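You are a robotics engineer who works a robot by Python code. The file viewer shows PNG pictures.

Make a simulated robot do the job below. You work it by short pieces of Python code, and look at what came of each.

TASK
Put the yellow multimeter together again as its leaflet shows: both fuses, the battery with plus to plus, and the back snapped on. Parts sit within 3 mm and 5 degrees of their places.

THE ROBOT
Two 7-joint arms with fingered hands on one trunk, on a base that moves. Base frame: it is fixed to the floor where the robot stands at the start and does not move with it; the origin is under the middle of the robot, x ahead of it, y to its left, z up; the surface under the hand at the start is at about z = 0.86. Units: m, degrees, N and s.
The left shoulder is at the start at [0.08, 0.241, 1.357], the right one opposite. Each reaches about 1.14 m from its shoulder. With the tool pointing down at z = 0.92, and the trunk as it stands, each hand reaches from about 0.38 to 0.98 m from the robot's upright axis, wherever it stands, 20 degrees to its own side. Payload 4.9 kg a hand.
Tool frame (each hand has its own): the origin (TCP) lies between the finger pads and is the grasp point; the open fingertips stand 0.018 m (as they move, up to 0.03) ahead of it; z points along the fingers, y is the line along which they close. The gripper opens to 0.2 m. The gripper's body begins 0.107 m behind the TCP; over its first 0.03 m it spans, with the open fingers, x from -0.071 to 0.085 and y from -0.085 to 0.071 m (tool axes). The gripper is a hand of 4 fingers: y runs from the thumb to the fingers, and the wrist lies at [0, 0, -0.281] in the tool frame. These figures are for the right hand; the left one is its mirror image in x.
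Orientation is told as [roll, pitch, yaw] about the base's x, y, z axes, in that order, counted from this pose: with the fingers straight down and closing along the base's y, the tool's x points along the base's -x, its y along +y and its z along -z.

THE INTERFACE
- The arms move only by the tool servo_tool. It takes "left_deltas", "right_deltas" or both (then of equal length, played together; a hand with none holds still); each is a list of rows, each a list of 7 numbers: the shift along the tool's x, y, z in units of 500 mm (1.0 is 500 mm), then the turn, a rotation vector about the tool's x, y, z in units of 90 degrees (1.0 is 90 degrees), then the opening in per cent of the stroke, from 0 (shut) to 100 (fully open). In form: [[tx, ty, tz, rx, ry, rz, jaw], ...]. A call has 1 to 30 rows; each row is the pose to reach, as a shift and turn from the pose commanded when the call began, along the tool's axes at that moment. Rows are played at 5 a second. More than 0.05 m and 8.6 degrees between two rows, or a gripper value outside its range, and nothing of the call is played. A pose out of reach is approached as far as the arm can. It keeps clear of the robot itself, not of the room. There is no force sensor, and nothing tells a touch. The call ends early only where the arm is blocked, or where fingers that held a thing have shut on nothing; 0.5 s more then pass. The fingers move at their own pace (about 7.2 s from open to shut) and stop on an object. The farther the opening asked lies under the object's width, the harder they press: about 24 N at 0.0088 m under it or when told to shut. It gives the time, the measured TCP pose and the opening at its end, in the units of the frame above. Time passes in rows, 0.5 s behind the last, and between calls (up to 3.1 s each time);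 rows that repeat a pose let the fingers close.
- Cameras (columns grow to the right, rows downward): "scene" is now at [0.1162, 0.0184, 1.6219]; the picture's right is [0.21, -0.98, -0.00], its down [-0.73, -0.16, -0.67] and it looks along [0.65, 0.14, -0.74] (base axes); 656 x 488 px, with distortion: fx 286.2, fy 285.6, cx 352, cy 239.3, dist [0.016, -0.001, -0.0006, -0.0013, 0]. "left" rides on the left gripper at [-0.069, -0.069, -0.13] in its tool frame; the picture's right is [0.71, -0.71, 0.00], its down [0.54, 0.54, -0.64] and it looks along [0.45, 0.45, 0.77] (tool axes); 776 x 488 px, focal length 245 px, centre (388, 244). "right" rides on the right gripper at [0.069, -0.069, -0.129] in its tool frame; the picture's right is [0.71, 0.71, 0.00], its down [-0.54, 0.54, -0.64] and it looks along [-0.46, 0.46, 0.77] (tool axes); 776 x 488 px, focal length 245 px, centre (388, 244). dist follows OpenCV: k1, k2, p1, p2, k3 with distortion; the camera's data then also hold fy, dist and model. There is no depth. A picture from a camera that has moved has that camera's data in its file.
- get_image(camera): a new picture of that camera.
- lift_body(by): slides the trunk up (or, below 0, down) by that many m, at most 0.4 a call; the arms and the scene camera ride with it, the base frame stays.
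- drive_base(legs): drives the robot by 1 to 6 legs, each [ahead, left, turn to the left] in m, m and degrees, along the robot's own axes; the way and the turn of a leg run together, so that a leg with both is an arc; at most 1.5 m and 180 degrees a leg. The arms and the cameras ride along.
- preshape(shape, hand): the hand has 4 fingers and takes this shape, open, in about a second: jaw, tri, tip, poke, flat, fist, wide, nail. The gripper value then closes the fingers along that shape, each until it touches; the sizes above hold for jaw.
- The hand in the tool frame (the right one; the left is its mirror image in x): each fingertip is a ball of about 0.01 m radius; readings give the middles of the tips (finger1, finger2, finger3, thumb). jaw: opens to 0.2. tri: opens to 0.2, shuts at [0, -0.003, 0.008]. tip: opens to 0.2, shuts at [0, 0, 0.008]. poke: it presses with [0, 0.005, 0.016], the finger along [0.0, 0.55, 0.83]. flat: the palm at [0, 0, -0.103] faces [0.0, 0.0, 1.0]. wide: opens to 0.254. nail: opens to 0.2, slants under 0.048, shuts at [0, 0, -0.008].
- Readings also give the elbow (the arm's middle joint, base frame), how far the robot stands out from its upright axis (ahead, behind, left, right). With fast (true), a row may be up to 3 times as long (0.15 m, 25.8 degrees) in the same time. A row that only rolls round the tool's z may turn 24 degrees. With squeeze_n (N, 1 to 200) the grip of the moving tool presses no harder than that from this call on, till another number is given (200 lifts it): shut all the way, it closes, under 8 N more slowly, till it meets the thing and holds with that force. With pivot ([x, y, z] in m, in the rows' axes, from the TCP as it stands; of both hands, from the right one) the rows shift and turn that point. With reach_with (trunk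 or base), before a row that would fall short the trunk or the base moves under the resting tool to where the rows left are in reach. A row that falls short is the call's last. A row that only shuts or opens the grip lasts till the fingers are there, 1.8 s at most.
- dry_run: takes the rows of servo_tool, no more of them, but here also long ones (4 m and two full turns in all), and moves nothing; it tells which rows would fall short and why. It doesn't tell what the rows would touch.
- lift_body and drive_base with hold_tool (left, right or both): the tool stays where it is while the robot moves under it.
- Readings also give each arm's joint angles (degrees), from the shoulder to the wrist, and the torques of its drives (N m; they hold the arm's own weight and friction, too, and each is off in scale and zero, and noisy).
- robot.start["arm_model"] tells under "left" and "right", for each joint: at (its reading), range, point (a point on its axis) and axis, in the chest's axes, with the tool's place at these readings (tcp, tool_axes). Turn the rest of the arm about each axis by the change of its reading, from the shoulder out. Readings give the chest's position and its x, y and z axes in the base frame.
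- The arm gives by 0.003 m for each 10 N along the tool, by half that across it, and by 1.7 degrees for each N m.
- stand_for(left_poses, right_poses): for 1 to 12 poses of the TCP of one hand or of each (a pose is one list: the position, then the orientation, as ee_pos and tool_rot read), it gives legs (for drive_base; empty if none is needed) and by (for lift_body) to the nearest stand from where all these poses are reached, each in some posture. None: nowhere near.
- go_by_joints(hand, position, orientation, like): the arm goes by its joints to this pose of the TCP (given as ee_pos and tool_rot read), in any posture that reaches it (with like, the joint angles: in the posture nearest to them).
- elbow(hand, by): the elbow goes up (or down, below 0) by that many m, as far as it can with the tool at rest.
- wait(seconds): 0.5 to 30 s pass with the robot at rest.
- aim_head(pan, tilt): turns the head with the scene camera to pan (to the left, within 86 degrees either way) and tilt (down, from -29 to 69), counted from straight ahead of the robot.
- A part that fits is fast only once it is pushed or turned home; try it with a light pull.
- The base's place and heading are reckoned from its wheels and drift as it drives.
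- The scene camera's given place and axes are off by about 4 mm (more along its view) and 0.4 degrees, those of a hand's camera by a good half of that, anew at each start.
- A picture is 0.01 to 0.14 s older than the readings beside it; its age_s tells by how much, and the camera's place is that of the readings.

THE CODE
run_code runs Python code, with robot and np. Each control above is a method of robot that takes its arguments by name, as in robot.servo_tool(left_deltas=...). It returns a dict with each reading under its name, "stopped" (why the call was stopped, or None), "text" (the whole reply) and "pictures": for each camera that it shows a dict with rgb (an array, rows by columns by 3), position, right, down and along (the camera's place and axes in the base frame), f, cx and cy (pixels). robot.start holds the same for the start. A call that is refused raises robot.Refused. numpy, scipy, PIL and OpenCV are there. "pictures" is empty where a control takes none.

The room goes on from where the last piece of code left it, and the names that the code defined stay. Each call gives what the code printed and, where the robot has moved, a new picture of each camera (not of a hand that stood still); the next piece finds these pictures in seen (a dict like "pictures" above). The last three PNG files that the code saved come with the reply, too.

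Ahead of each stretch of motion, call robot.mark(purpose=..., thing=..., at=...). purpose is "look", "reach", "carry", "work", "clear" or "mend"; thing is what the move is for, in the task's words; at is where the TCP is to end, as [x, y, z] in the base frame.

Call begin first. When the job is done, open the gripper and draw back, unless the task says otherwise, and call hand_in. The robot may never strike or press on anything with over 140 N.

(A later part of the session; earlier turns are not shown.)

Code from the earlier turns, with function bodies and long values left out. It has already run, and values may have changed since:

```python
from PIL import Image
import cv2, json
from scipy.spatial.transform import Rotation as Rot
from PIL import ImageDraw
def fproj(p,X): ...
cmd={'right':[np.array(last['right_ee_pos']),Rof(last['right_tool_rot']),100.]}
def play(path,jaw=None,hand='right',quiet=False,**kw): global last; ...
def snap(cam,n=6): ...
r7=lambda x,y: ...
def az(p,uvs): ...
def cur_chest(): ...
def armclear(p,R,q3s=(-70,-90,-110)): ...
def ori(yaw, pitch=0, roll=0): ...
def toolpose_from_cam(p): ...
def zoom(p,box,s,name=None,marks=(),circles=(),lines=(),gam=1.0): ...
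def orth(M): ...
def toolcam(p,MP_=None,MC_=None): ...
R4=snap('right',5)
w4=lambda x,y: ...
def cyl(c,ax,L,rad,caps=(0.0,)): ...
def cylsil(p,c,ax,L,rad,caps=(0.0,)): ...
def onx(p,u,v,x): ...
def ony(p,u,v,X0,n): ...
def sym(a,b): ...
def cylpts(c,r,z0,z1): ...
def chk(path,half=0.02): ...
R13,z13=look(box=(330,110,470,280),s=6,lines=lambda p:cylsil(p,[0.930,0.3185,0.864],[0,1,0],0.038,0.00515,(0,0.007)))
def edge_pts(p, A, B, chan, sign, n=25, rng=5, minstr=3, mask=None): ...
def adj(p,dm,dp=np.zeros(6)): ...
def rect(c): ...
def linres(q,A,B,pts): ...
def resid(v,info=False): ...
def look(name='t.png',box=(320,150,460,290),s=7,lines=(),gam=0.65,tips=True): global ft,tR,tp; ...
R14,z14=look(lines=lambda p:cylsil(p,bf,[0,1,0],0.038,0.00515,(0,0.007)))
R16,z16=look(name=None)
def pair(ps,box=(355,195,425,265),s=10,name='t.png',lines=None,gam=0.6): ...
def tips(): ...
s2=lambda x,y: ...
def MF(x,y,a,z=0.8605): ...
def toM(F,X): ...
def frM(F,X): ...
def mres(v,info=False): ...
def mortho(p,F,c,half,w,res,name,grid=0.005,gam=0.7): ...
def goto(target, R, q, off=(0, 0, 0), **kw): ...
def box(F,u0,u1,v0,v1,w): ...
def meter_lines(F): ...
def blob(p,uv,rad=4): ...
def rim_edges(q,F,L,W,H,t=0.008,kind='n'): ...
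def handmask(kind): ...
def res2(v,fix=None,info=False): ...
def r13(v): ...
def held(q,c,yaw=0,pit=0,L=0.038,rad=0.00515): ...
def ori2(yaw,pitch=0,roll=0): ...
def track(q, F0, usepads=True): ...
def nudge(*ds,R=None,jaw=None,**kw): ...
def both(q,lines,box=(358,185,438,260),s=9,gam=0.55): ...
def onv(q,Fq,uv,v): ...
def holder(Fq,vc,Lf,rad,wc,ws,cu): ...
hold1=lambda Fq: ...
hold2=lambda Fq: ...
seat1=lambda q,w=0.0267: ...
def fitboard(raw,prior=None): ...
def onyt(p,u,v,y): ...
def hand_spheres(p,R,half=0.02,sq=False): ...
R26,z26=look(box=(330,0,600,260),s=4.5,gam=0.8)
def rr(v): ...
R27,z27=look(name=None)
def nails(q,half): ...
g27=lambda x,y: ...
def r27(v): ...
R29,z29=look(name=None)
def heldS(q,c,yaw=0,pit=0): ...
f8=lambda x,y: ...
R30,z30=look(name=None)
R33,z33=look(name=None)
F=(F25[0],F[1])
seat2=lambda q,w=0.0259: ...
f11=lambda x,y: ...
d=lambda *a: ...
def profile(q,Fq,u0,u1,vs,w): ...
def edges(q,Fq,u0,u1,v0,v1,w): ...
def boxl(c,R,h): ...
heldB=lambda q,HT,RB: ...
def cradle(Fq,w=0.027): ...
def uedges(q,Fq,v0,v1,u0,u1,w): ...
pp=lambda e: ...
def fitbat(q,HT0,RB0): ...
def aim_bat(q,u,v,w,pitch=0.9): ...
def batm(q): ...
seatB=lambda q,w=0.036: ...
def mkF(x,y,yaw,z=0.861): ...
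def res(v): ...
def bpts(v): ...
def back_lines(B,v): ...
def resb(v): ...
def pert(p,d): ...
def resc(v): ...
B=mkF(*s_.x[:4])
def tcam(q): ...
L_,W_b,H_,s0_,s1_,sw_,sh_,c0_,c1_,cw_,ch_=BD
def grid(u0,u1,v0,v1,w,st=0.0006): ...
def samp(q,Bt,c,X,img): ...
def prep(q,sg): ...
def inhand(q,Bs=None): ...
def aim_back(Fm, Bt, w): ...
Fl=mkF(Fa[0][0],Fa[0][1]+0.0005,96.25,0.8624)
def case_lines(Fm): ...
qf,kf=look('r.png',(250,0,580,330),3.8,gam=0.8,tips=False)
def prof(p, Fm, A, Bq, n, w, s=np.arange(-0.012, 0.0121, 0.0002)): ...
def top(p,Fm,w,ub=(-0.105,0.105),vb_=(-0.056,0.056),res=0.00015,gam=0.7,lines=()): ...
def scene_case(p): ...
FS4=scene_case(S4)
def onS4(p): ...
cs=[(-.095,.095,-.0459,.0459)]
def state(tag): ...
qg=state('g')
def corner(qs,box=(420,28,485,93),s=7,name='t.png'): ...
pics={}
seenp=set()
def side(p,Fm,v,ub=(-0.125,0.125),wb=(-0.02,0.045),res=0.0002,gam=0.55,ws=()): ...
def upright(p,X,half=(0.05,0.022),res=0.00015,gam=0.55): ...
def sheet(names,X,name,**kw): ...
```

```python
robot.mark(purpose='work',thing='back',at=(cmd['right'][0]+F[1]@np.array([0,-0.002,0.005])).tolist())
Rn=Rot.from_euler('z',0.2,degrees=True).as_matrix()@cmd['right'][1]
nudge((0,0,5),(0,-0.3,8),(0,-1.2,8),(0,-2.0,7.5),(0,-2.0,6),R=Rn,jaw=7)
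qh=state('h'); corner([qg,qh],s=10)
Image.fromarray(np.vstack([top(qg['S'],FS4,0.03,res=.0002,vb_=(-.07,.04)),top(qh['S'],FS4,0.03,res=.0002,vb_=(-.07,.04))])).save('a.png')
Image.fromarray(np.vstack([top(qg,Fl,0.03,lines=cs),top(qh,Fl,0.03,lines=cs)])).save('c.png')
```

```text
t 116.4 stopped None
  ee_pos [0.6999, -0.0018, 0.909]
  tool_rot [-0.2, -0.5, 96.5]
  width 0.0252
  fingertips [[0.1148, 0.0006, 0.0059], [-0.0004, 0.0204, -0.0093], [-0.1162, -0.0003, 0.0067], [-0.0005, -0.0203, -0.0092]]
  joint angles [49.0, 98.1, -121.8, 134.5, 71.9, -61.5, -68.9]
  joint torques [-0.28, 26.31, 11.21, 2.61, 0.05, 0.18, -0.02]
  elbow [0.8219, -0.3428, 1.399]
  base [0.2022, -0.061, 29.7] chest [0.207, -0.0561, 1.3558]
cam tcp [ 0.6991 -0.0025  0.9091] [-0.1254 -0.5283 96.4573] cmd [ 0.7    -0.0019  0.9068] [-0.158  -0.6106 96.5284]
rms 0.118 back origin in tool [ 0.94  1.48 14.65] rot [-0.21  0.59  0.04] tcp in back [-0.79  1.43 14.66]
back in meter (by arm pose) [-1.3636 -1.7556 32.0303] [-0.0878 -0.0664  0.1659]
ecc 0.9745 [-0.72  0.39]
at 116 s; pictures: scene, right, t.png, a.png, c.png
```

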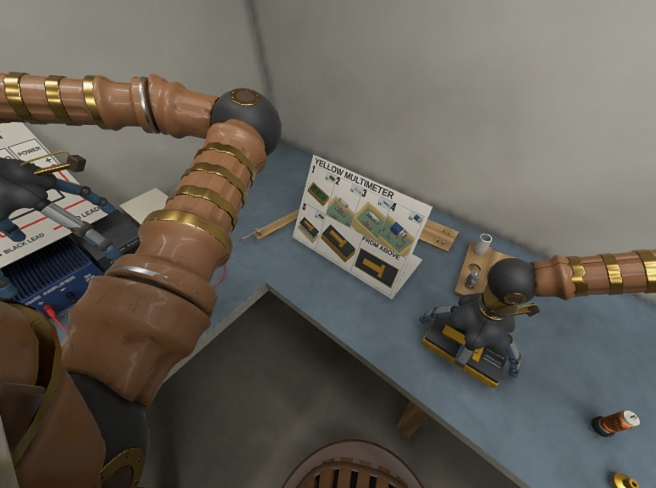

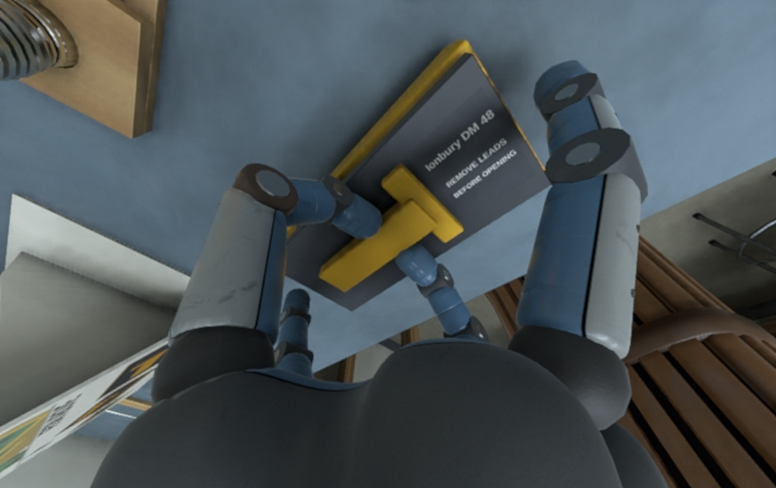

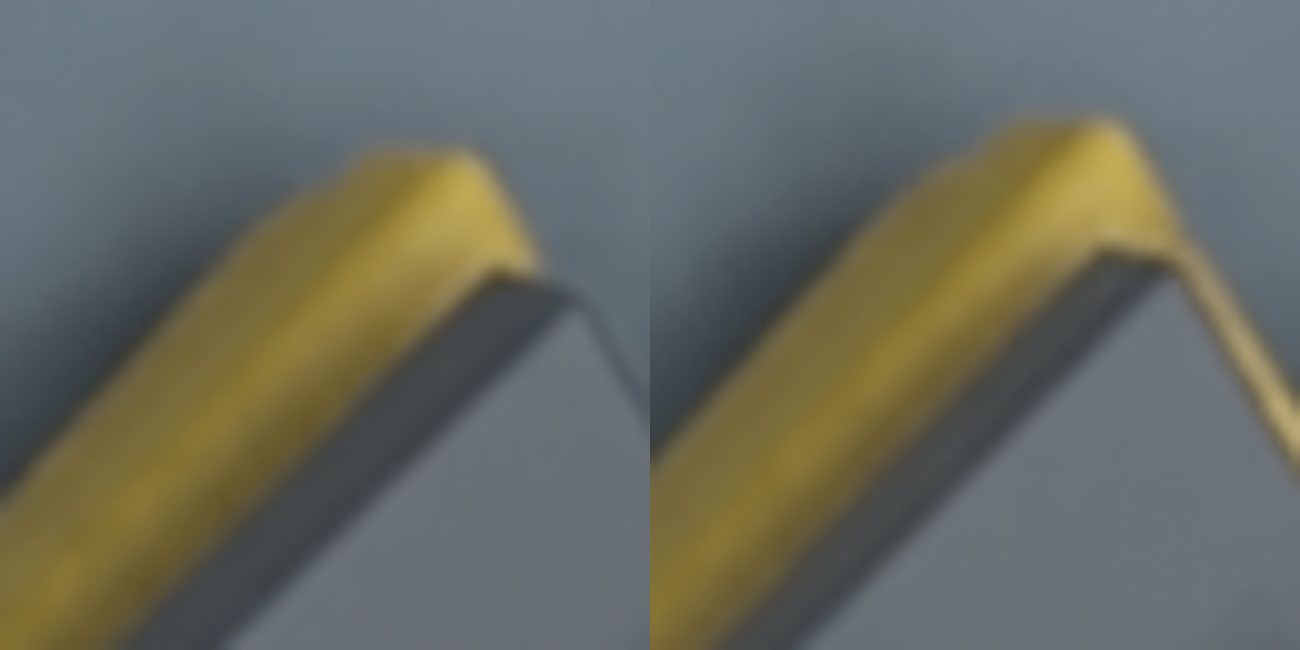

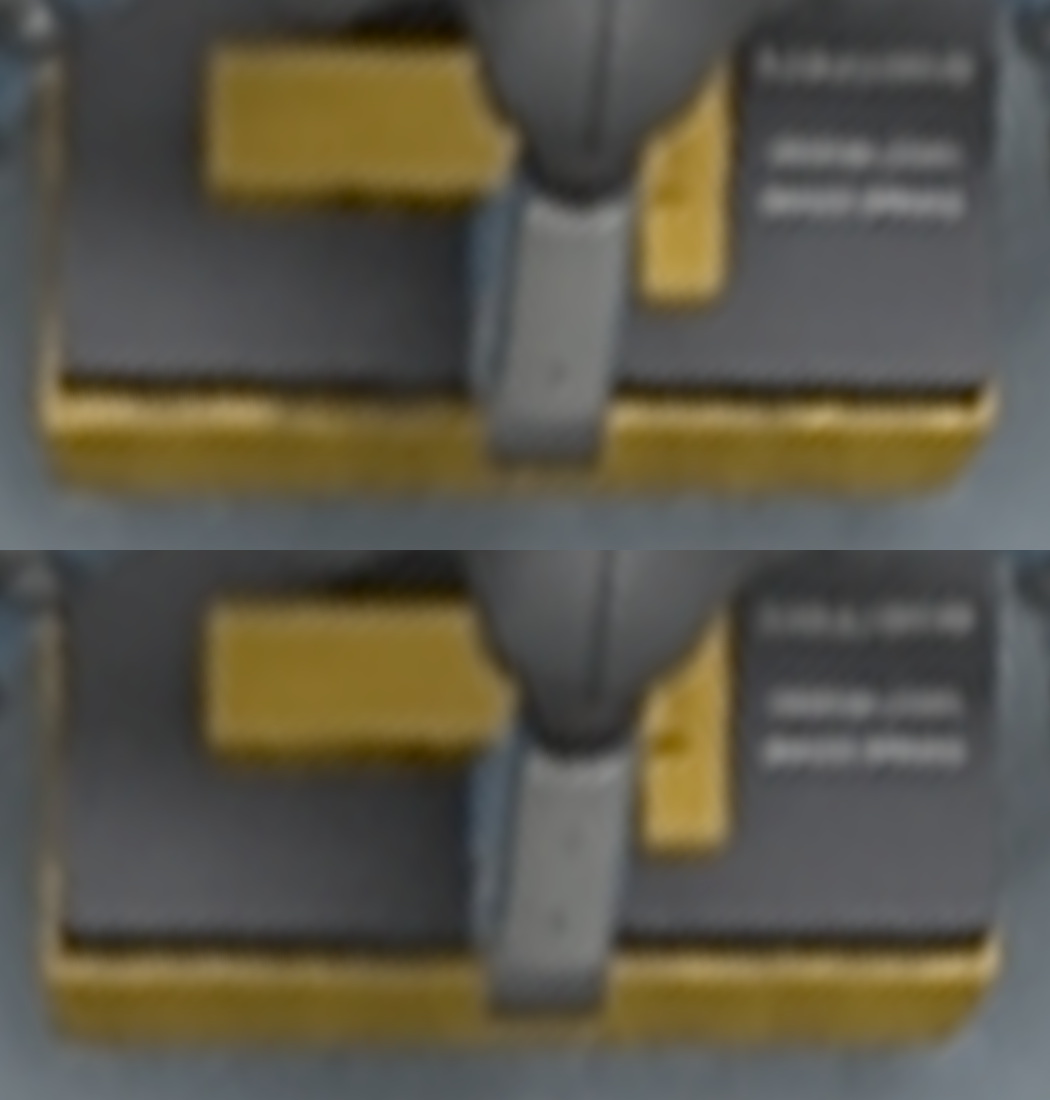

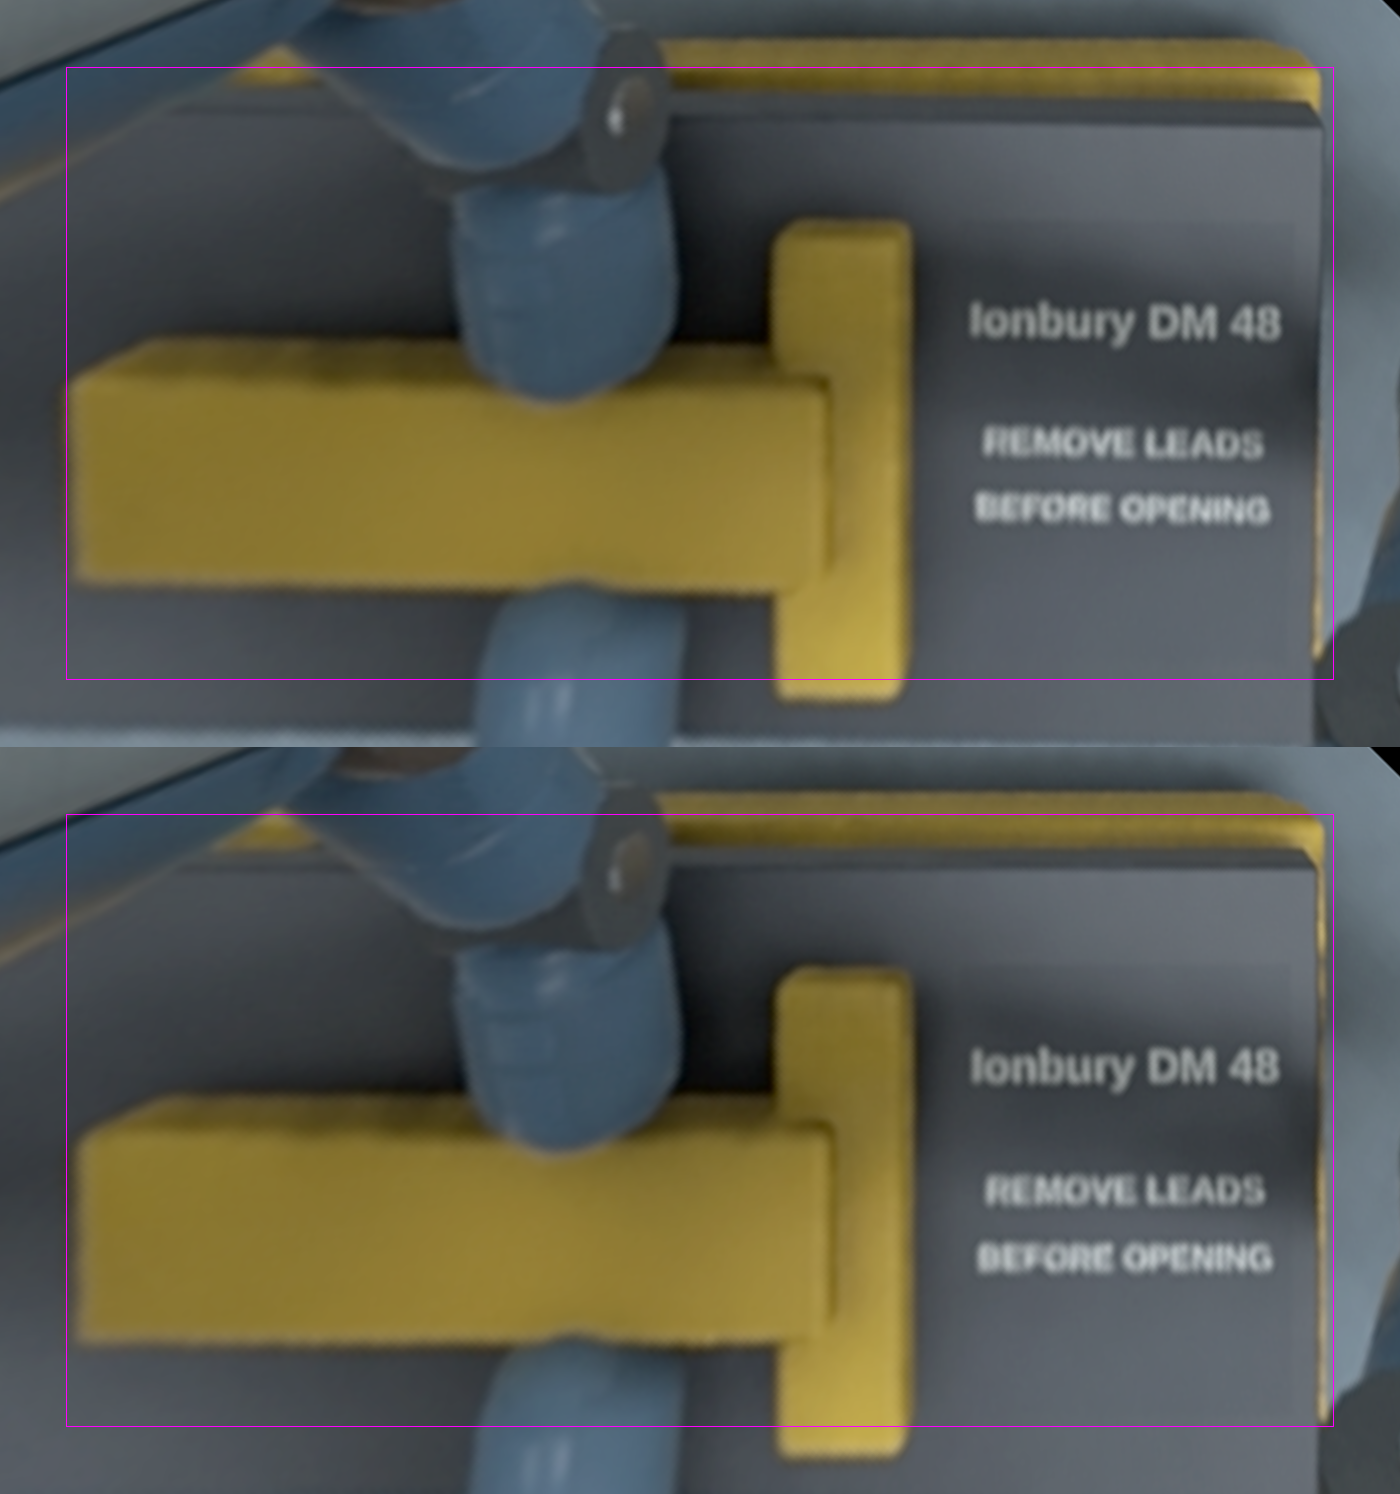

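```python
zh=cmd['right'][0].copy()
robot.mark(purpose='work',thing='back',at=(zh-[0,0,0.002]).tolist())
nudge((0,0,-3),(0,0,-7),(0,0,-11),(0,0,-13),jaw=7)
qi=state('i'); corner([qh,qi],s=10)
Image.fromarray(np.vstack([top(qh['S'],FS4,0.03,res=.0002,vb_=(-.07,.04)),top(qi['S'],FS4,0.03,res=.0002,vb_=(-.07,.04))])).save('a.png')
Image.fromarray(np.vstack([top(qh,Fl,0.03,lines=cs),top(qi,Fl,0.03,lines=cs)])).save('c.png')
```

```text
t 117.5 stopped None
  ee_pos [0.6993, -0.0019, 0.9061]
  tool_rot [-0.3, -0.5, 96.4]
  width 0.0311
  fingertips [[0.1148, 0.0006, 0.0059], [0.0007, 0.0199, -0.0118], [-0.1162, -0.0003, 0.0067], [-0.0001, -0.0217, -0.0121]]
  joint angles [48.9, 97.6, -122.2, 134.0, 71.3, -61.5, -68.9]
  joint torques [-1.5, 19.2, 5.41, 0.02, -0.49, 0.9, -0.03]
  elbow [0.8239, -0.3426, 1.3928]
  base [0.2022, -0.0611, 29.7] chest [0.2054, -0.0579, 1.356]
cam tcp [ 0.6995 -0.0014  0.9053] [-0.2618 -0.6365 96.4269] cmd [ 0.7    -0.0019  0.8938] [-0.158  -0.6106 96.5284]
rms 0.125 back origin in tool [ 1.03  1.08 11.65] rot [-0.2   0.62  0.02] tcp in back [-0.9   1.03 11.66]
back in meter (by arm pose) [-2.3392 -0.7953 31.1989] [0.0599 0.0142 0.1556]
ecc 0.9731 [-0.55  0.28]
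at 118 s; pictures: scene, right, t.png, a.png, c.png
```

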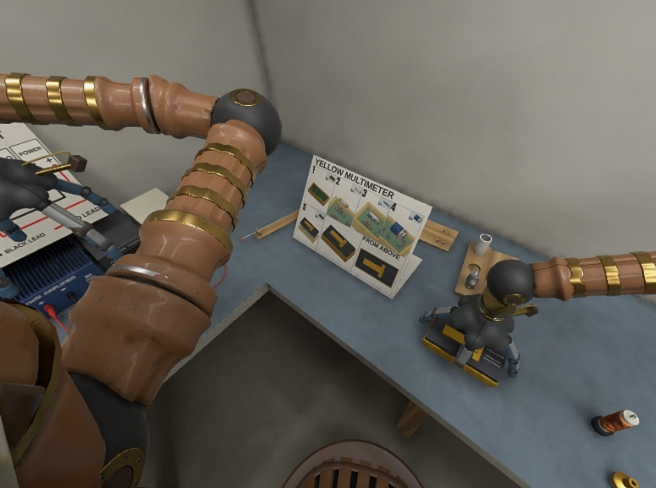

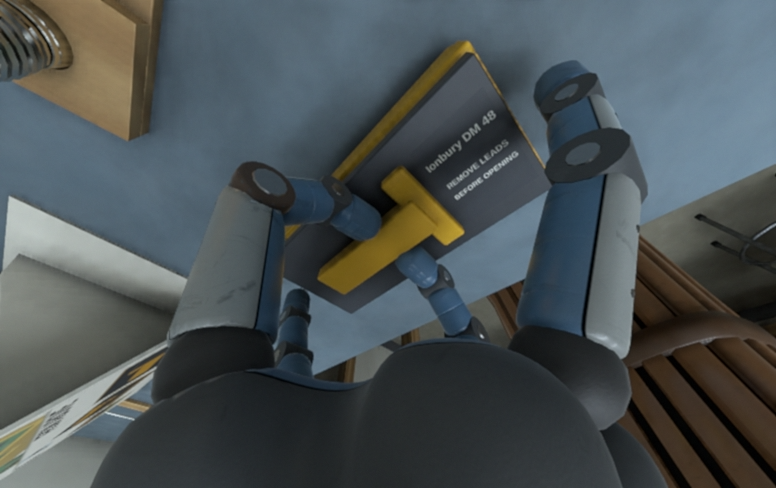

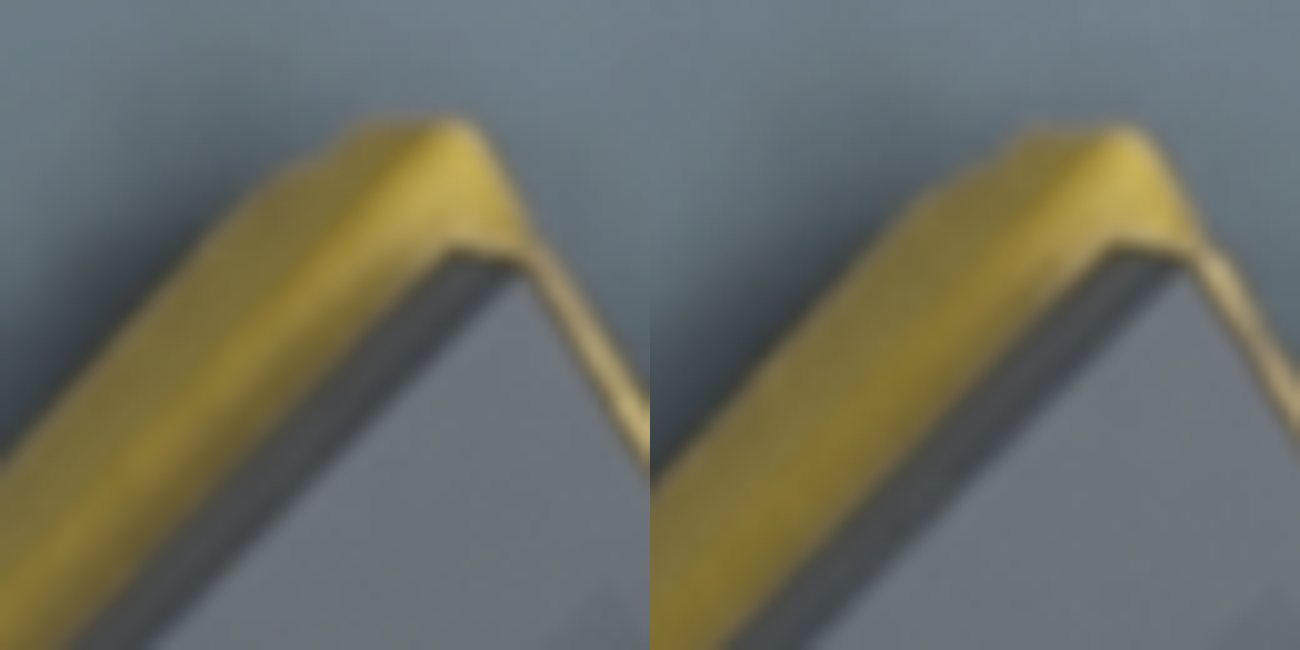

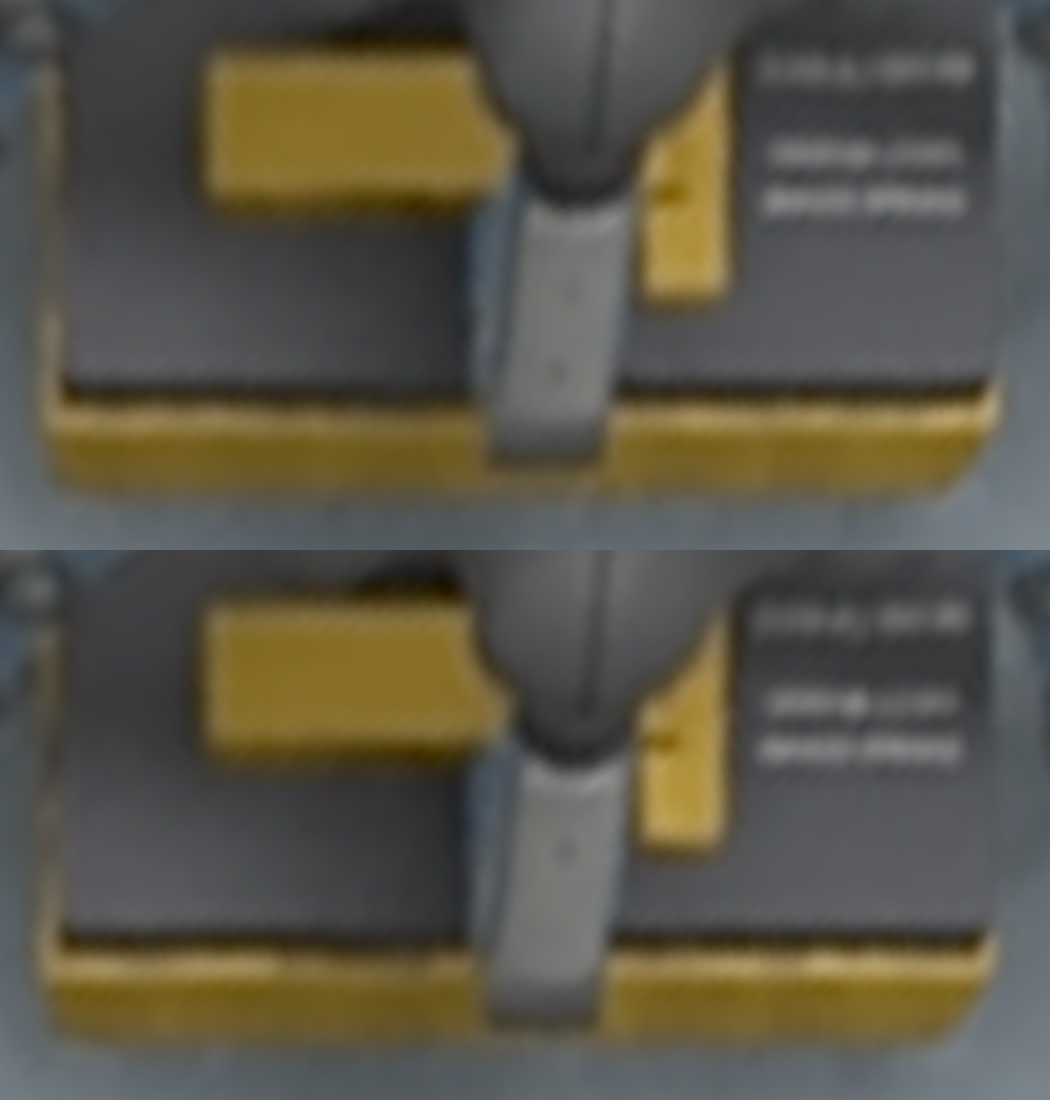

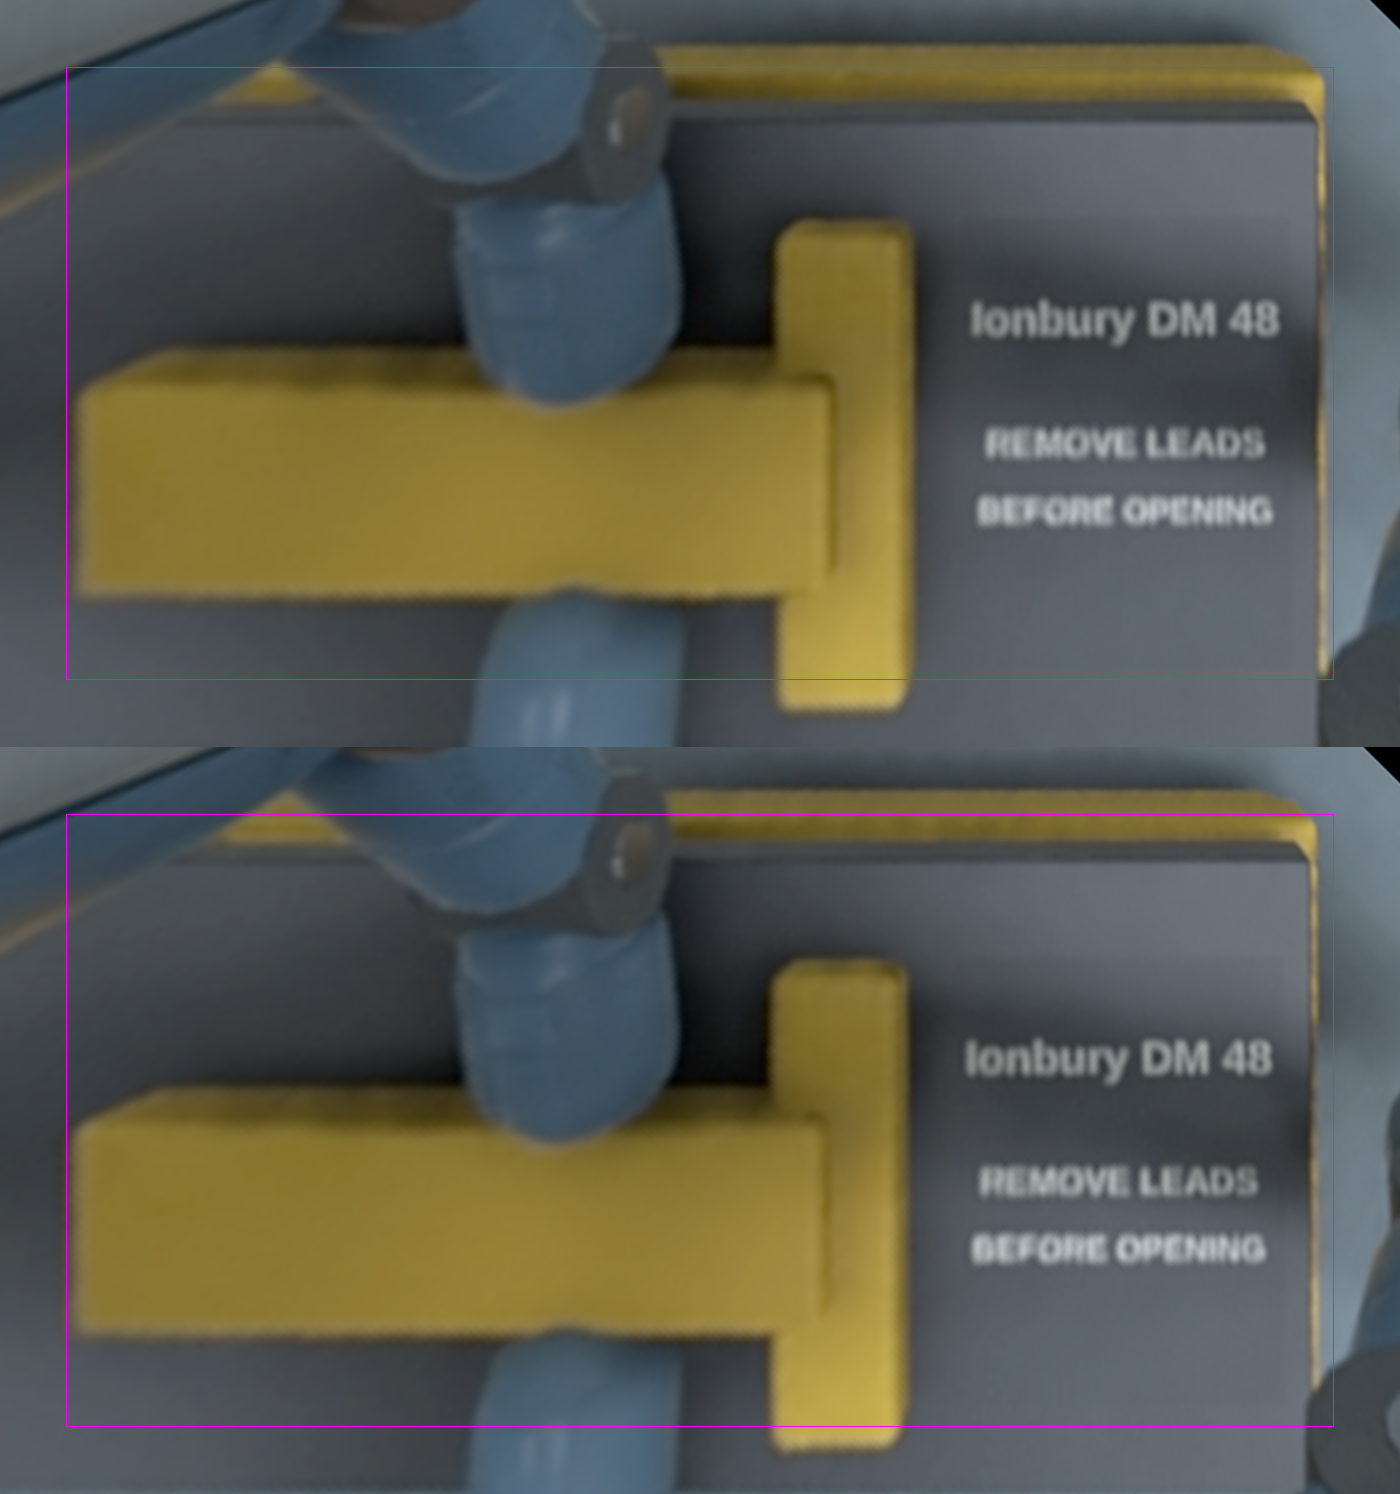

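```python
robot.mark(purpose='work',thing='back',at=(zh+[0,0,0.003]).tolist())
nudge((0,0,6),(0,0,12),(0,0,15),(0,0,16.3),jaw=7)
qj=state('j'); corner([qf,qi,qj],s=7)
Image.fromarray(np.vstack([top(qi['S'],FS4,0.03,res=.0002,vb_=(-.07,.04)),top(qj['S'],FS4,0.03,res=.0002,vb_=(-.07,.04))])).save('a.png')
Image.fromarray(np.vstack([top(q_,q_['B'],0.0,vb_=(-0.05,0.056),res=0.0002) for q_ in (qi,qj)])).save('c.png')
```

```text
t 118.5 stopped None
  ee_pos [0.6998, -0.0019, 0.9097]
  tool_rot [-0.2, -0.5, 96.4]
  width 0.0245
  fingertips [[0.1148, 0.0006, 0.0059], [0.0003, 0.0198, -0.0094], [-0.1162, -0.0003, 0.0067], [0.0, -0.021, -0.0096]]
  joint angles [48.9, 98.6, -121.9, 134.6, 72.1, -61.1, -68.8]
  joint torques [0.17, 26.93, 13.39, 3.05, -0.17, 0.08, 0.06]
  elbow [0.825, -0.3456, 1.3998]
  base [0.2022, -0.061, 29.7] chest [0.2073, -0.0576, 1.3561]
cam tcp [ 0.6999 -0.0029  0.9106] [-0.1515 -0.531  96.2882] cmd [ 0.7    -0.0019  0.9101] [-0.158  -0.6106 96.5284]
rms 0.107 back origin in tool [ 0.66  1.09 16.23] rot [-0.11  0.1  -0.02] tcp in back [-0.63  1.06 16.24]
back in meter (by arm pose) [-1.1245 -0.6704 31.9202] [0.0401 0.4336 0.0531]
ecc 0.9737 [-0.73  0.46]
at 119 s; pictures: scene, right, t.png, a.png, c.png
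```

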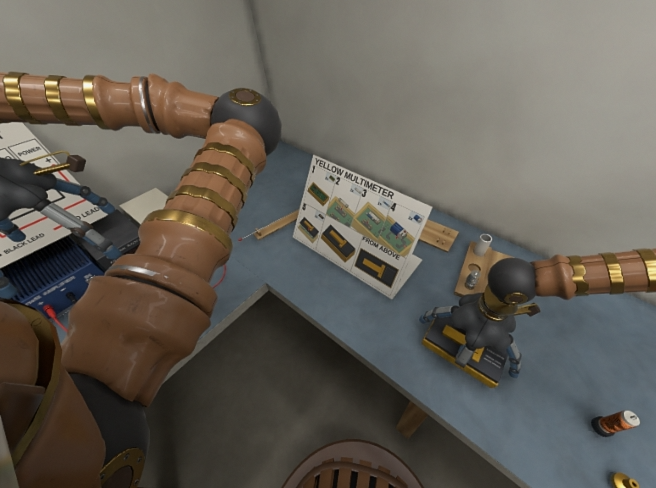

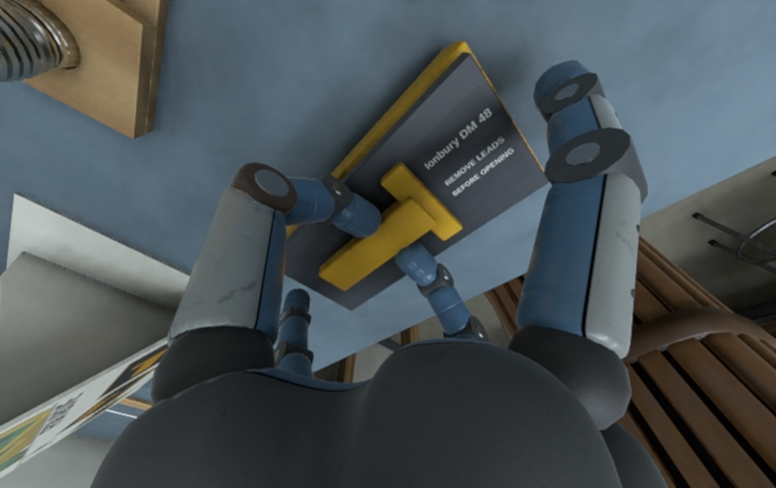

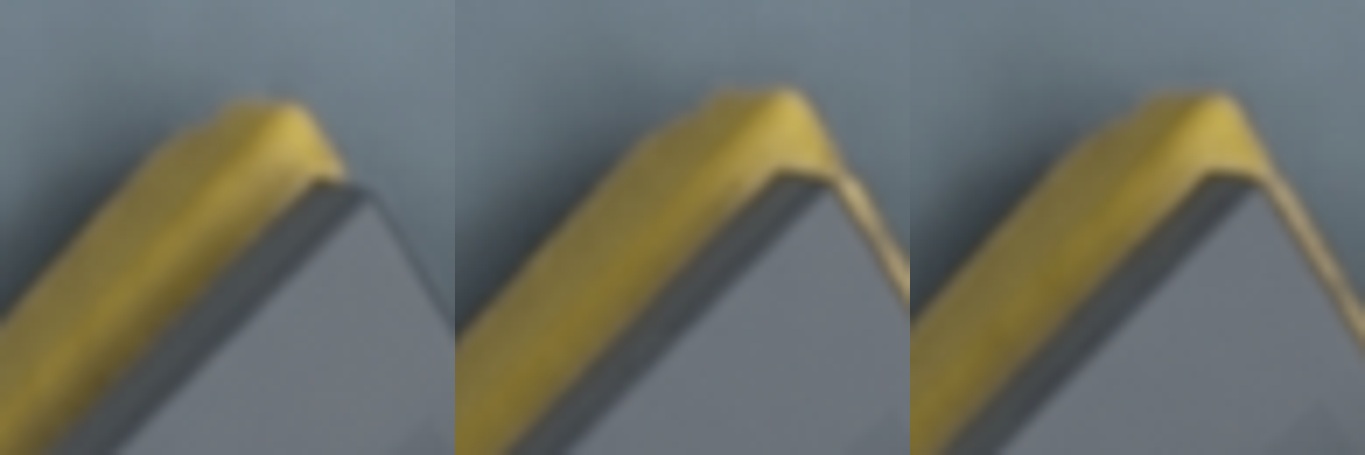

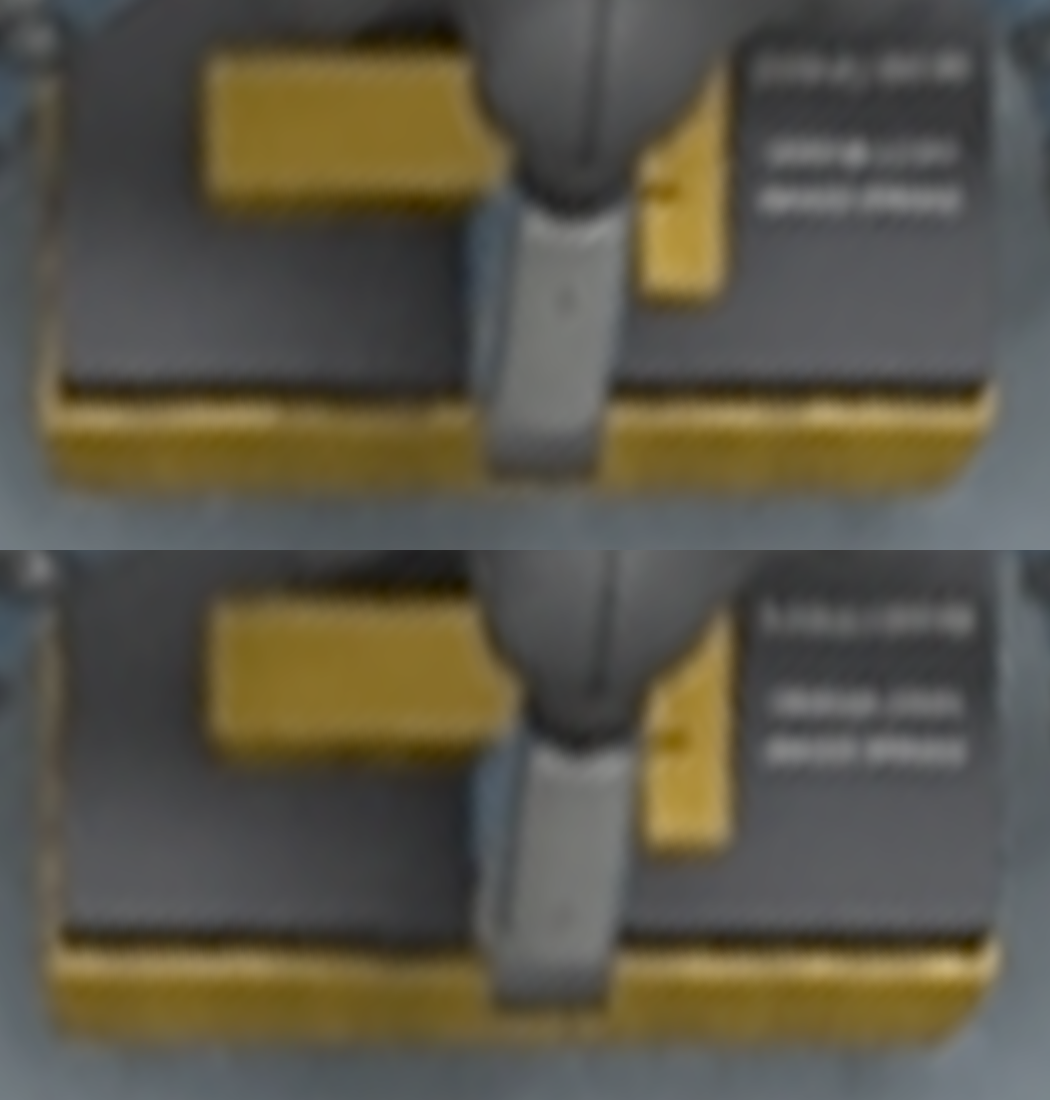

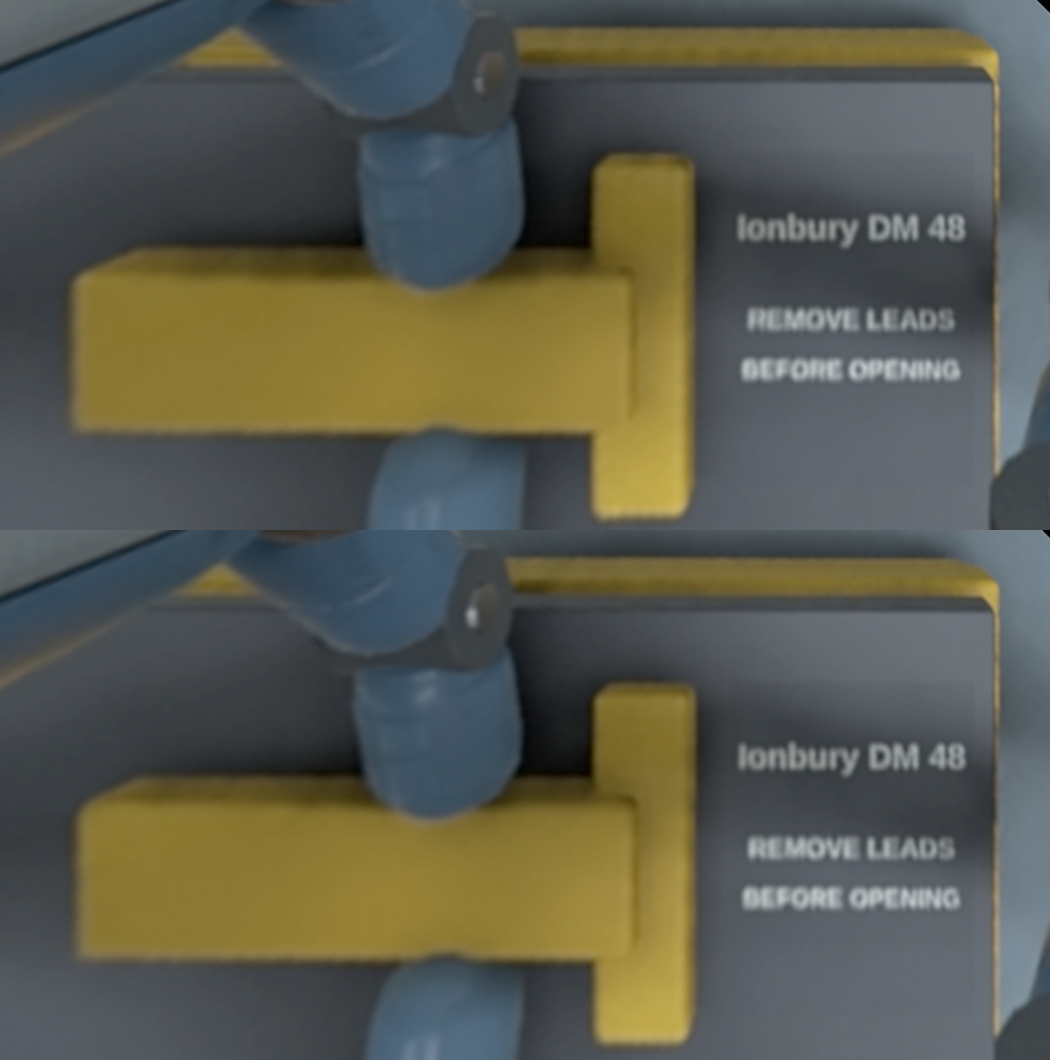

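```python
def shift1d(pa,pb,Fa_,Fb_,A,Bq,n,w,ch,half):
    s=np.arange(-half,half+1e-6,0.0001)
    ya=prof(pa,Fa_,A,Bq,n,w,s)[1]@np.array(ch); ya=(ya-ya.mean())/ya.std(); best=[]
    ds=np.arange(-0.002,0.00201,0.00005)
    for d in ds:
        yb=prof(pb,Fb_,A,Bq,n,w,s+d)[1]@np.array(ch); best.append(np.mean(ya*(yb-yb.mean())/yb.std()))
    return round(ds[np.argmax(best)]*1e3,2)
def cmpS(a,b):
    for nm,(u0,u1) in (('left',(-0.088,-0.055)),('midleft',(-0.05,-0.02)),('right',(0.05,0.08))):
        print(nm,'case bottom',shift1d(a,b,FS4,FS4,[u0,-0.0585],[u1,-0.0585],[0,1],0.03,[1,0,-1],0.004),'case top',shift1d(a,b,FS4,FS4,[u0,-0.046],[u1,-0.046],[0,1],0.03,[.5,.5,0],0.0025),'back bottom',shift1d(a,b,FS4,FS4,[u0,-0.040],[u1,-0.040],[0,1],0.03,[1,0,-1],0.003),'back top',shift1d(a,b,FS4,FS4,[u0,-0.035],[u1,-0.035],[0,1],0.03,[0,0,1],0.003))
    print('stem far',shift1d(a,b,FS4,FS4,[-0.06,0.03],[-0.04,0.03],[0,1],0.03,[1,0,-1],0.004))
cmpS(qi['S'],qj['S']); print(); cmpS(qh['S'],qi['S'])
for a,b in ((qi,qj),(qh,qi)):
  print('hand cam, in the back frame: case far bottom',[shift1d(a,b,a['B'],b['B'],[u0,0.0502],[u1,0.0502],[0,1],0.0,[1,0,-1],0.002) for u0,u1 in ((0.003,0.025),(0.03,0.05),(0.06,0.08))],'right edge',shift1d(a,b,a['B'],b['B'],[0.0945,0.0425],[0.0945,0.045],[1,0],0.0,[1,0,-1],0.0012))
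```

```text
left case bottom 0.4 case top 0.35 back bottom 0.25 back top 0.45
midleft case bottom 0.2 case top 0.15 back bottom -0.0 back top 0.3
right case bottom -0.4 case top -0.4 back bottom -0.4 back top -0.35
stem far 0.6

left case bottom 0.3 case top 0.8 back bottom 0.8 back top 0.4
midleft case bottom 0.15 case top 0.8 back bottom 1.0 back top 0.5
right case bottom 0.4 case top 0.75 back bottom 0.8 back top 0.4
stem far 0.15
hand cam, in the back frame: case far bottom [np.float64(0.05), np.float64(-0.0), np.float64(-0.0)] right edge -0.0
hand cam, in the back frame: case far bottom [np.float64(-0.75), np.float64(-0.7), np.float64(-0.75)] right edge -0.1
at 119 s; pictures: none, as the robot has not moved
```

```python
Rc1=cmd['right'][1].copy(); pe=zh+np.array([-0.02,-0.07,0.19])
robot.mark(purpose='clear',thing='back',at=pe.tolist())
path=[(zh+[0,0,0.0005],Rc1),(zh+[0,0,0.0005],Rc1)]+[(zh+np.array(d),Rc1) for d in [(0,0,0.010),(0,0,0.035),(-0.002,-0.008,0.07),(-0.007,-0.024,0.108),(-0.013,-0.044,0.145),(-0.018,-0.062,0.176)]]+[(pe,Rc1)]
print(chk(path,0.05))
play(path,jaw=[7,20,22,25,28,31,34,37,40])
qk,kk=look('r.png',(220,100,460,320),5.5,tips=False)
S9=snap('scene',8); Image.fromarray(S9['rgb']).resize((1312,976),Image.BICUBIC).save('s.png'); zoom(S9,(280,140,540,410),4.5,'a.png')
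```

```text
{'face': (0.0856, 1), 'strut': (0.1618, 0), 'mount': (0.3553, 1), 'tube': (0.2377, 0), 'plug': (0.0958, 1), 'wall': (0.375, 0)}
t 121.9 stopped None
  ee_pos [0.6795, -0.071, 1.0987]
  tool_rot [-0.1, -0.5, 96.6]
  width 0.0793
  fingertips [[0.1432, 0.0006, -0.0106], [0.0004, 0.0501, 0.0073], [-0.1463, 0.0003, -0.013], [-0.0007, -0.0496, 0.0074]]
  joint angles [69.4, 107.8, -92.5, 147.3, 97.4, -73.3, -80.3]
  joint torques [0.14, 22.56, 11.25, -2.12, -0.06, 0.04, -0.02]
  elbow [0.7463, -0.472, 1.4917]
  base [0.2022, -0.061, 29.7] chest [0.2069, -0.058, 1.3564]
cam tcp [ 0.6798 -0.0718  1.0991] [-0.1433 -0.4298 96.5764] cmd [ 0.68   -0.0719  1.0968] [-0.158  -0.6106 96.5284]
at 122 s; pictures: scene, right, r.png, s.png, a.png
```

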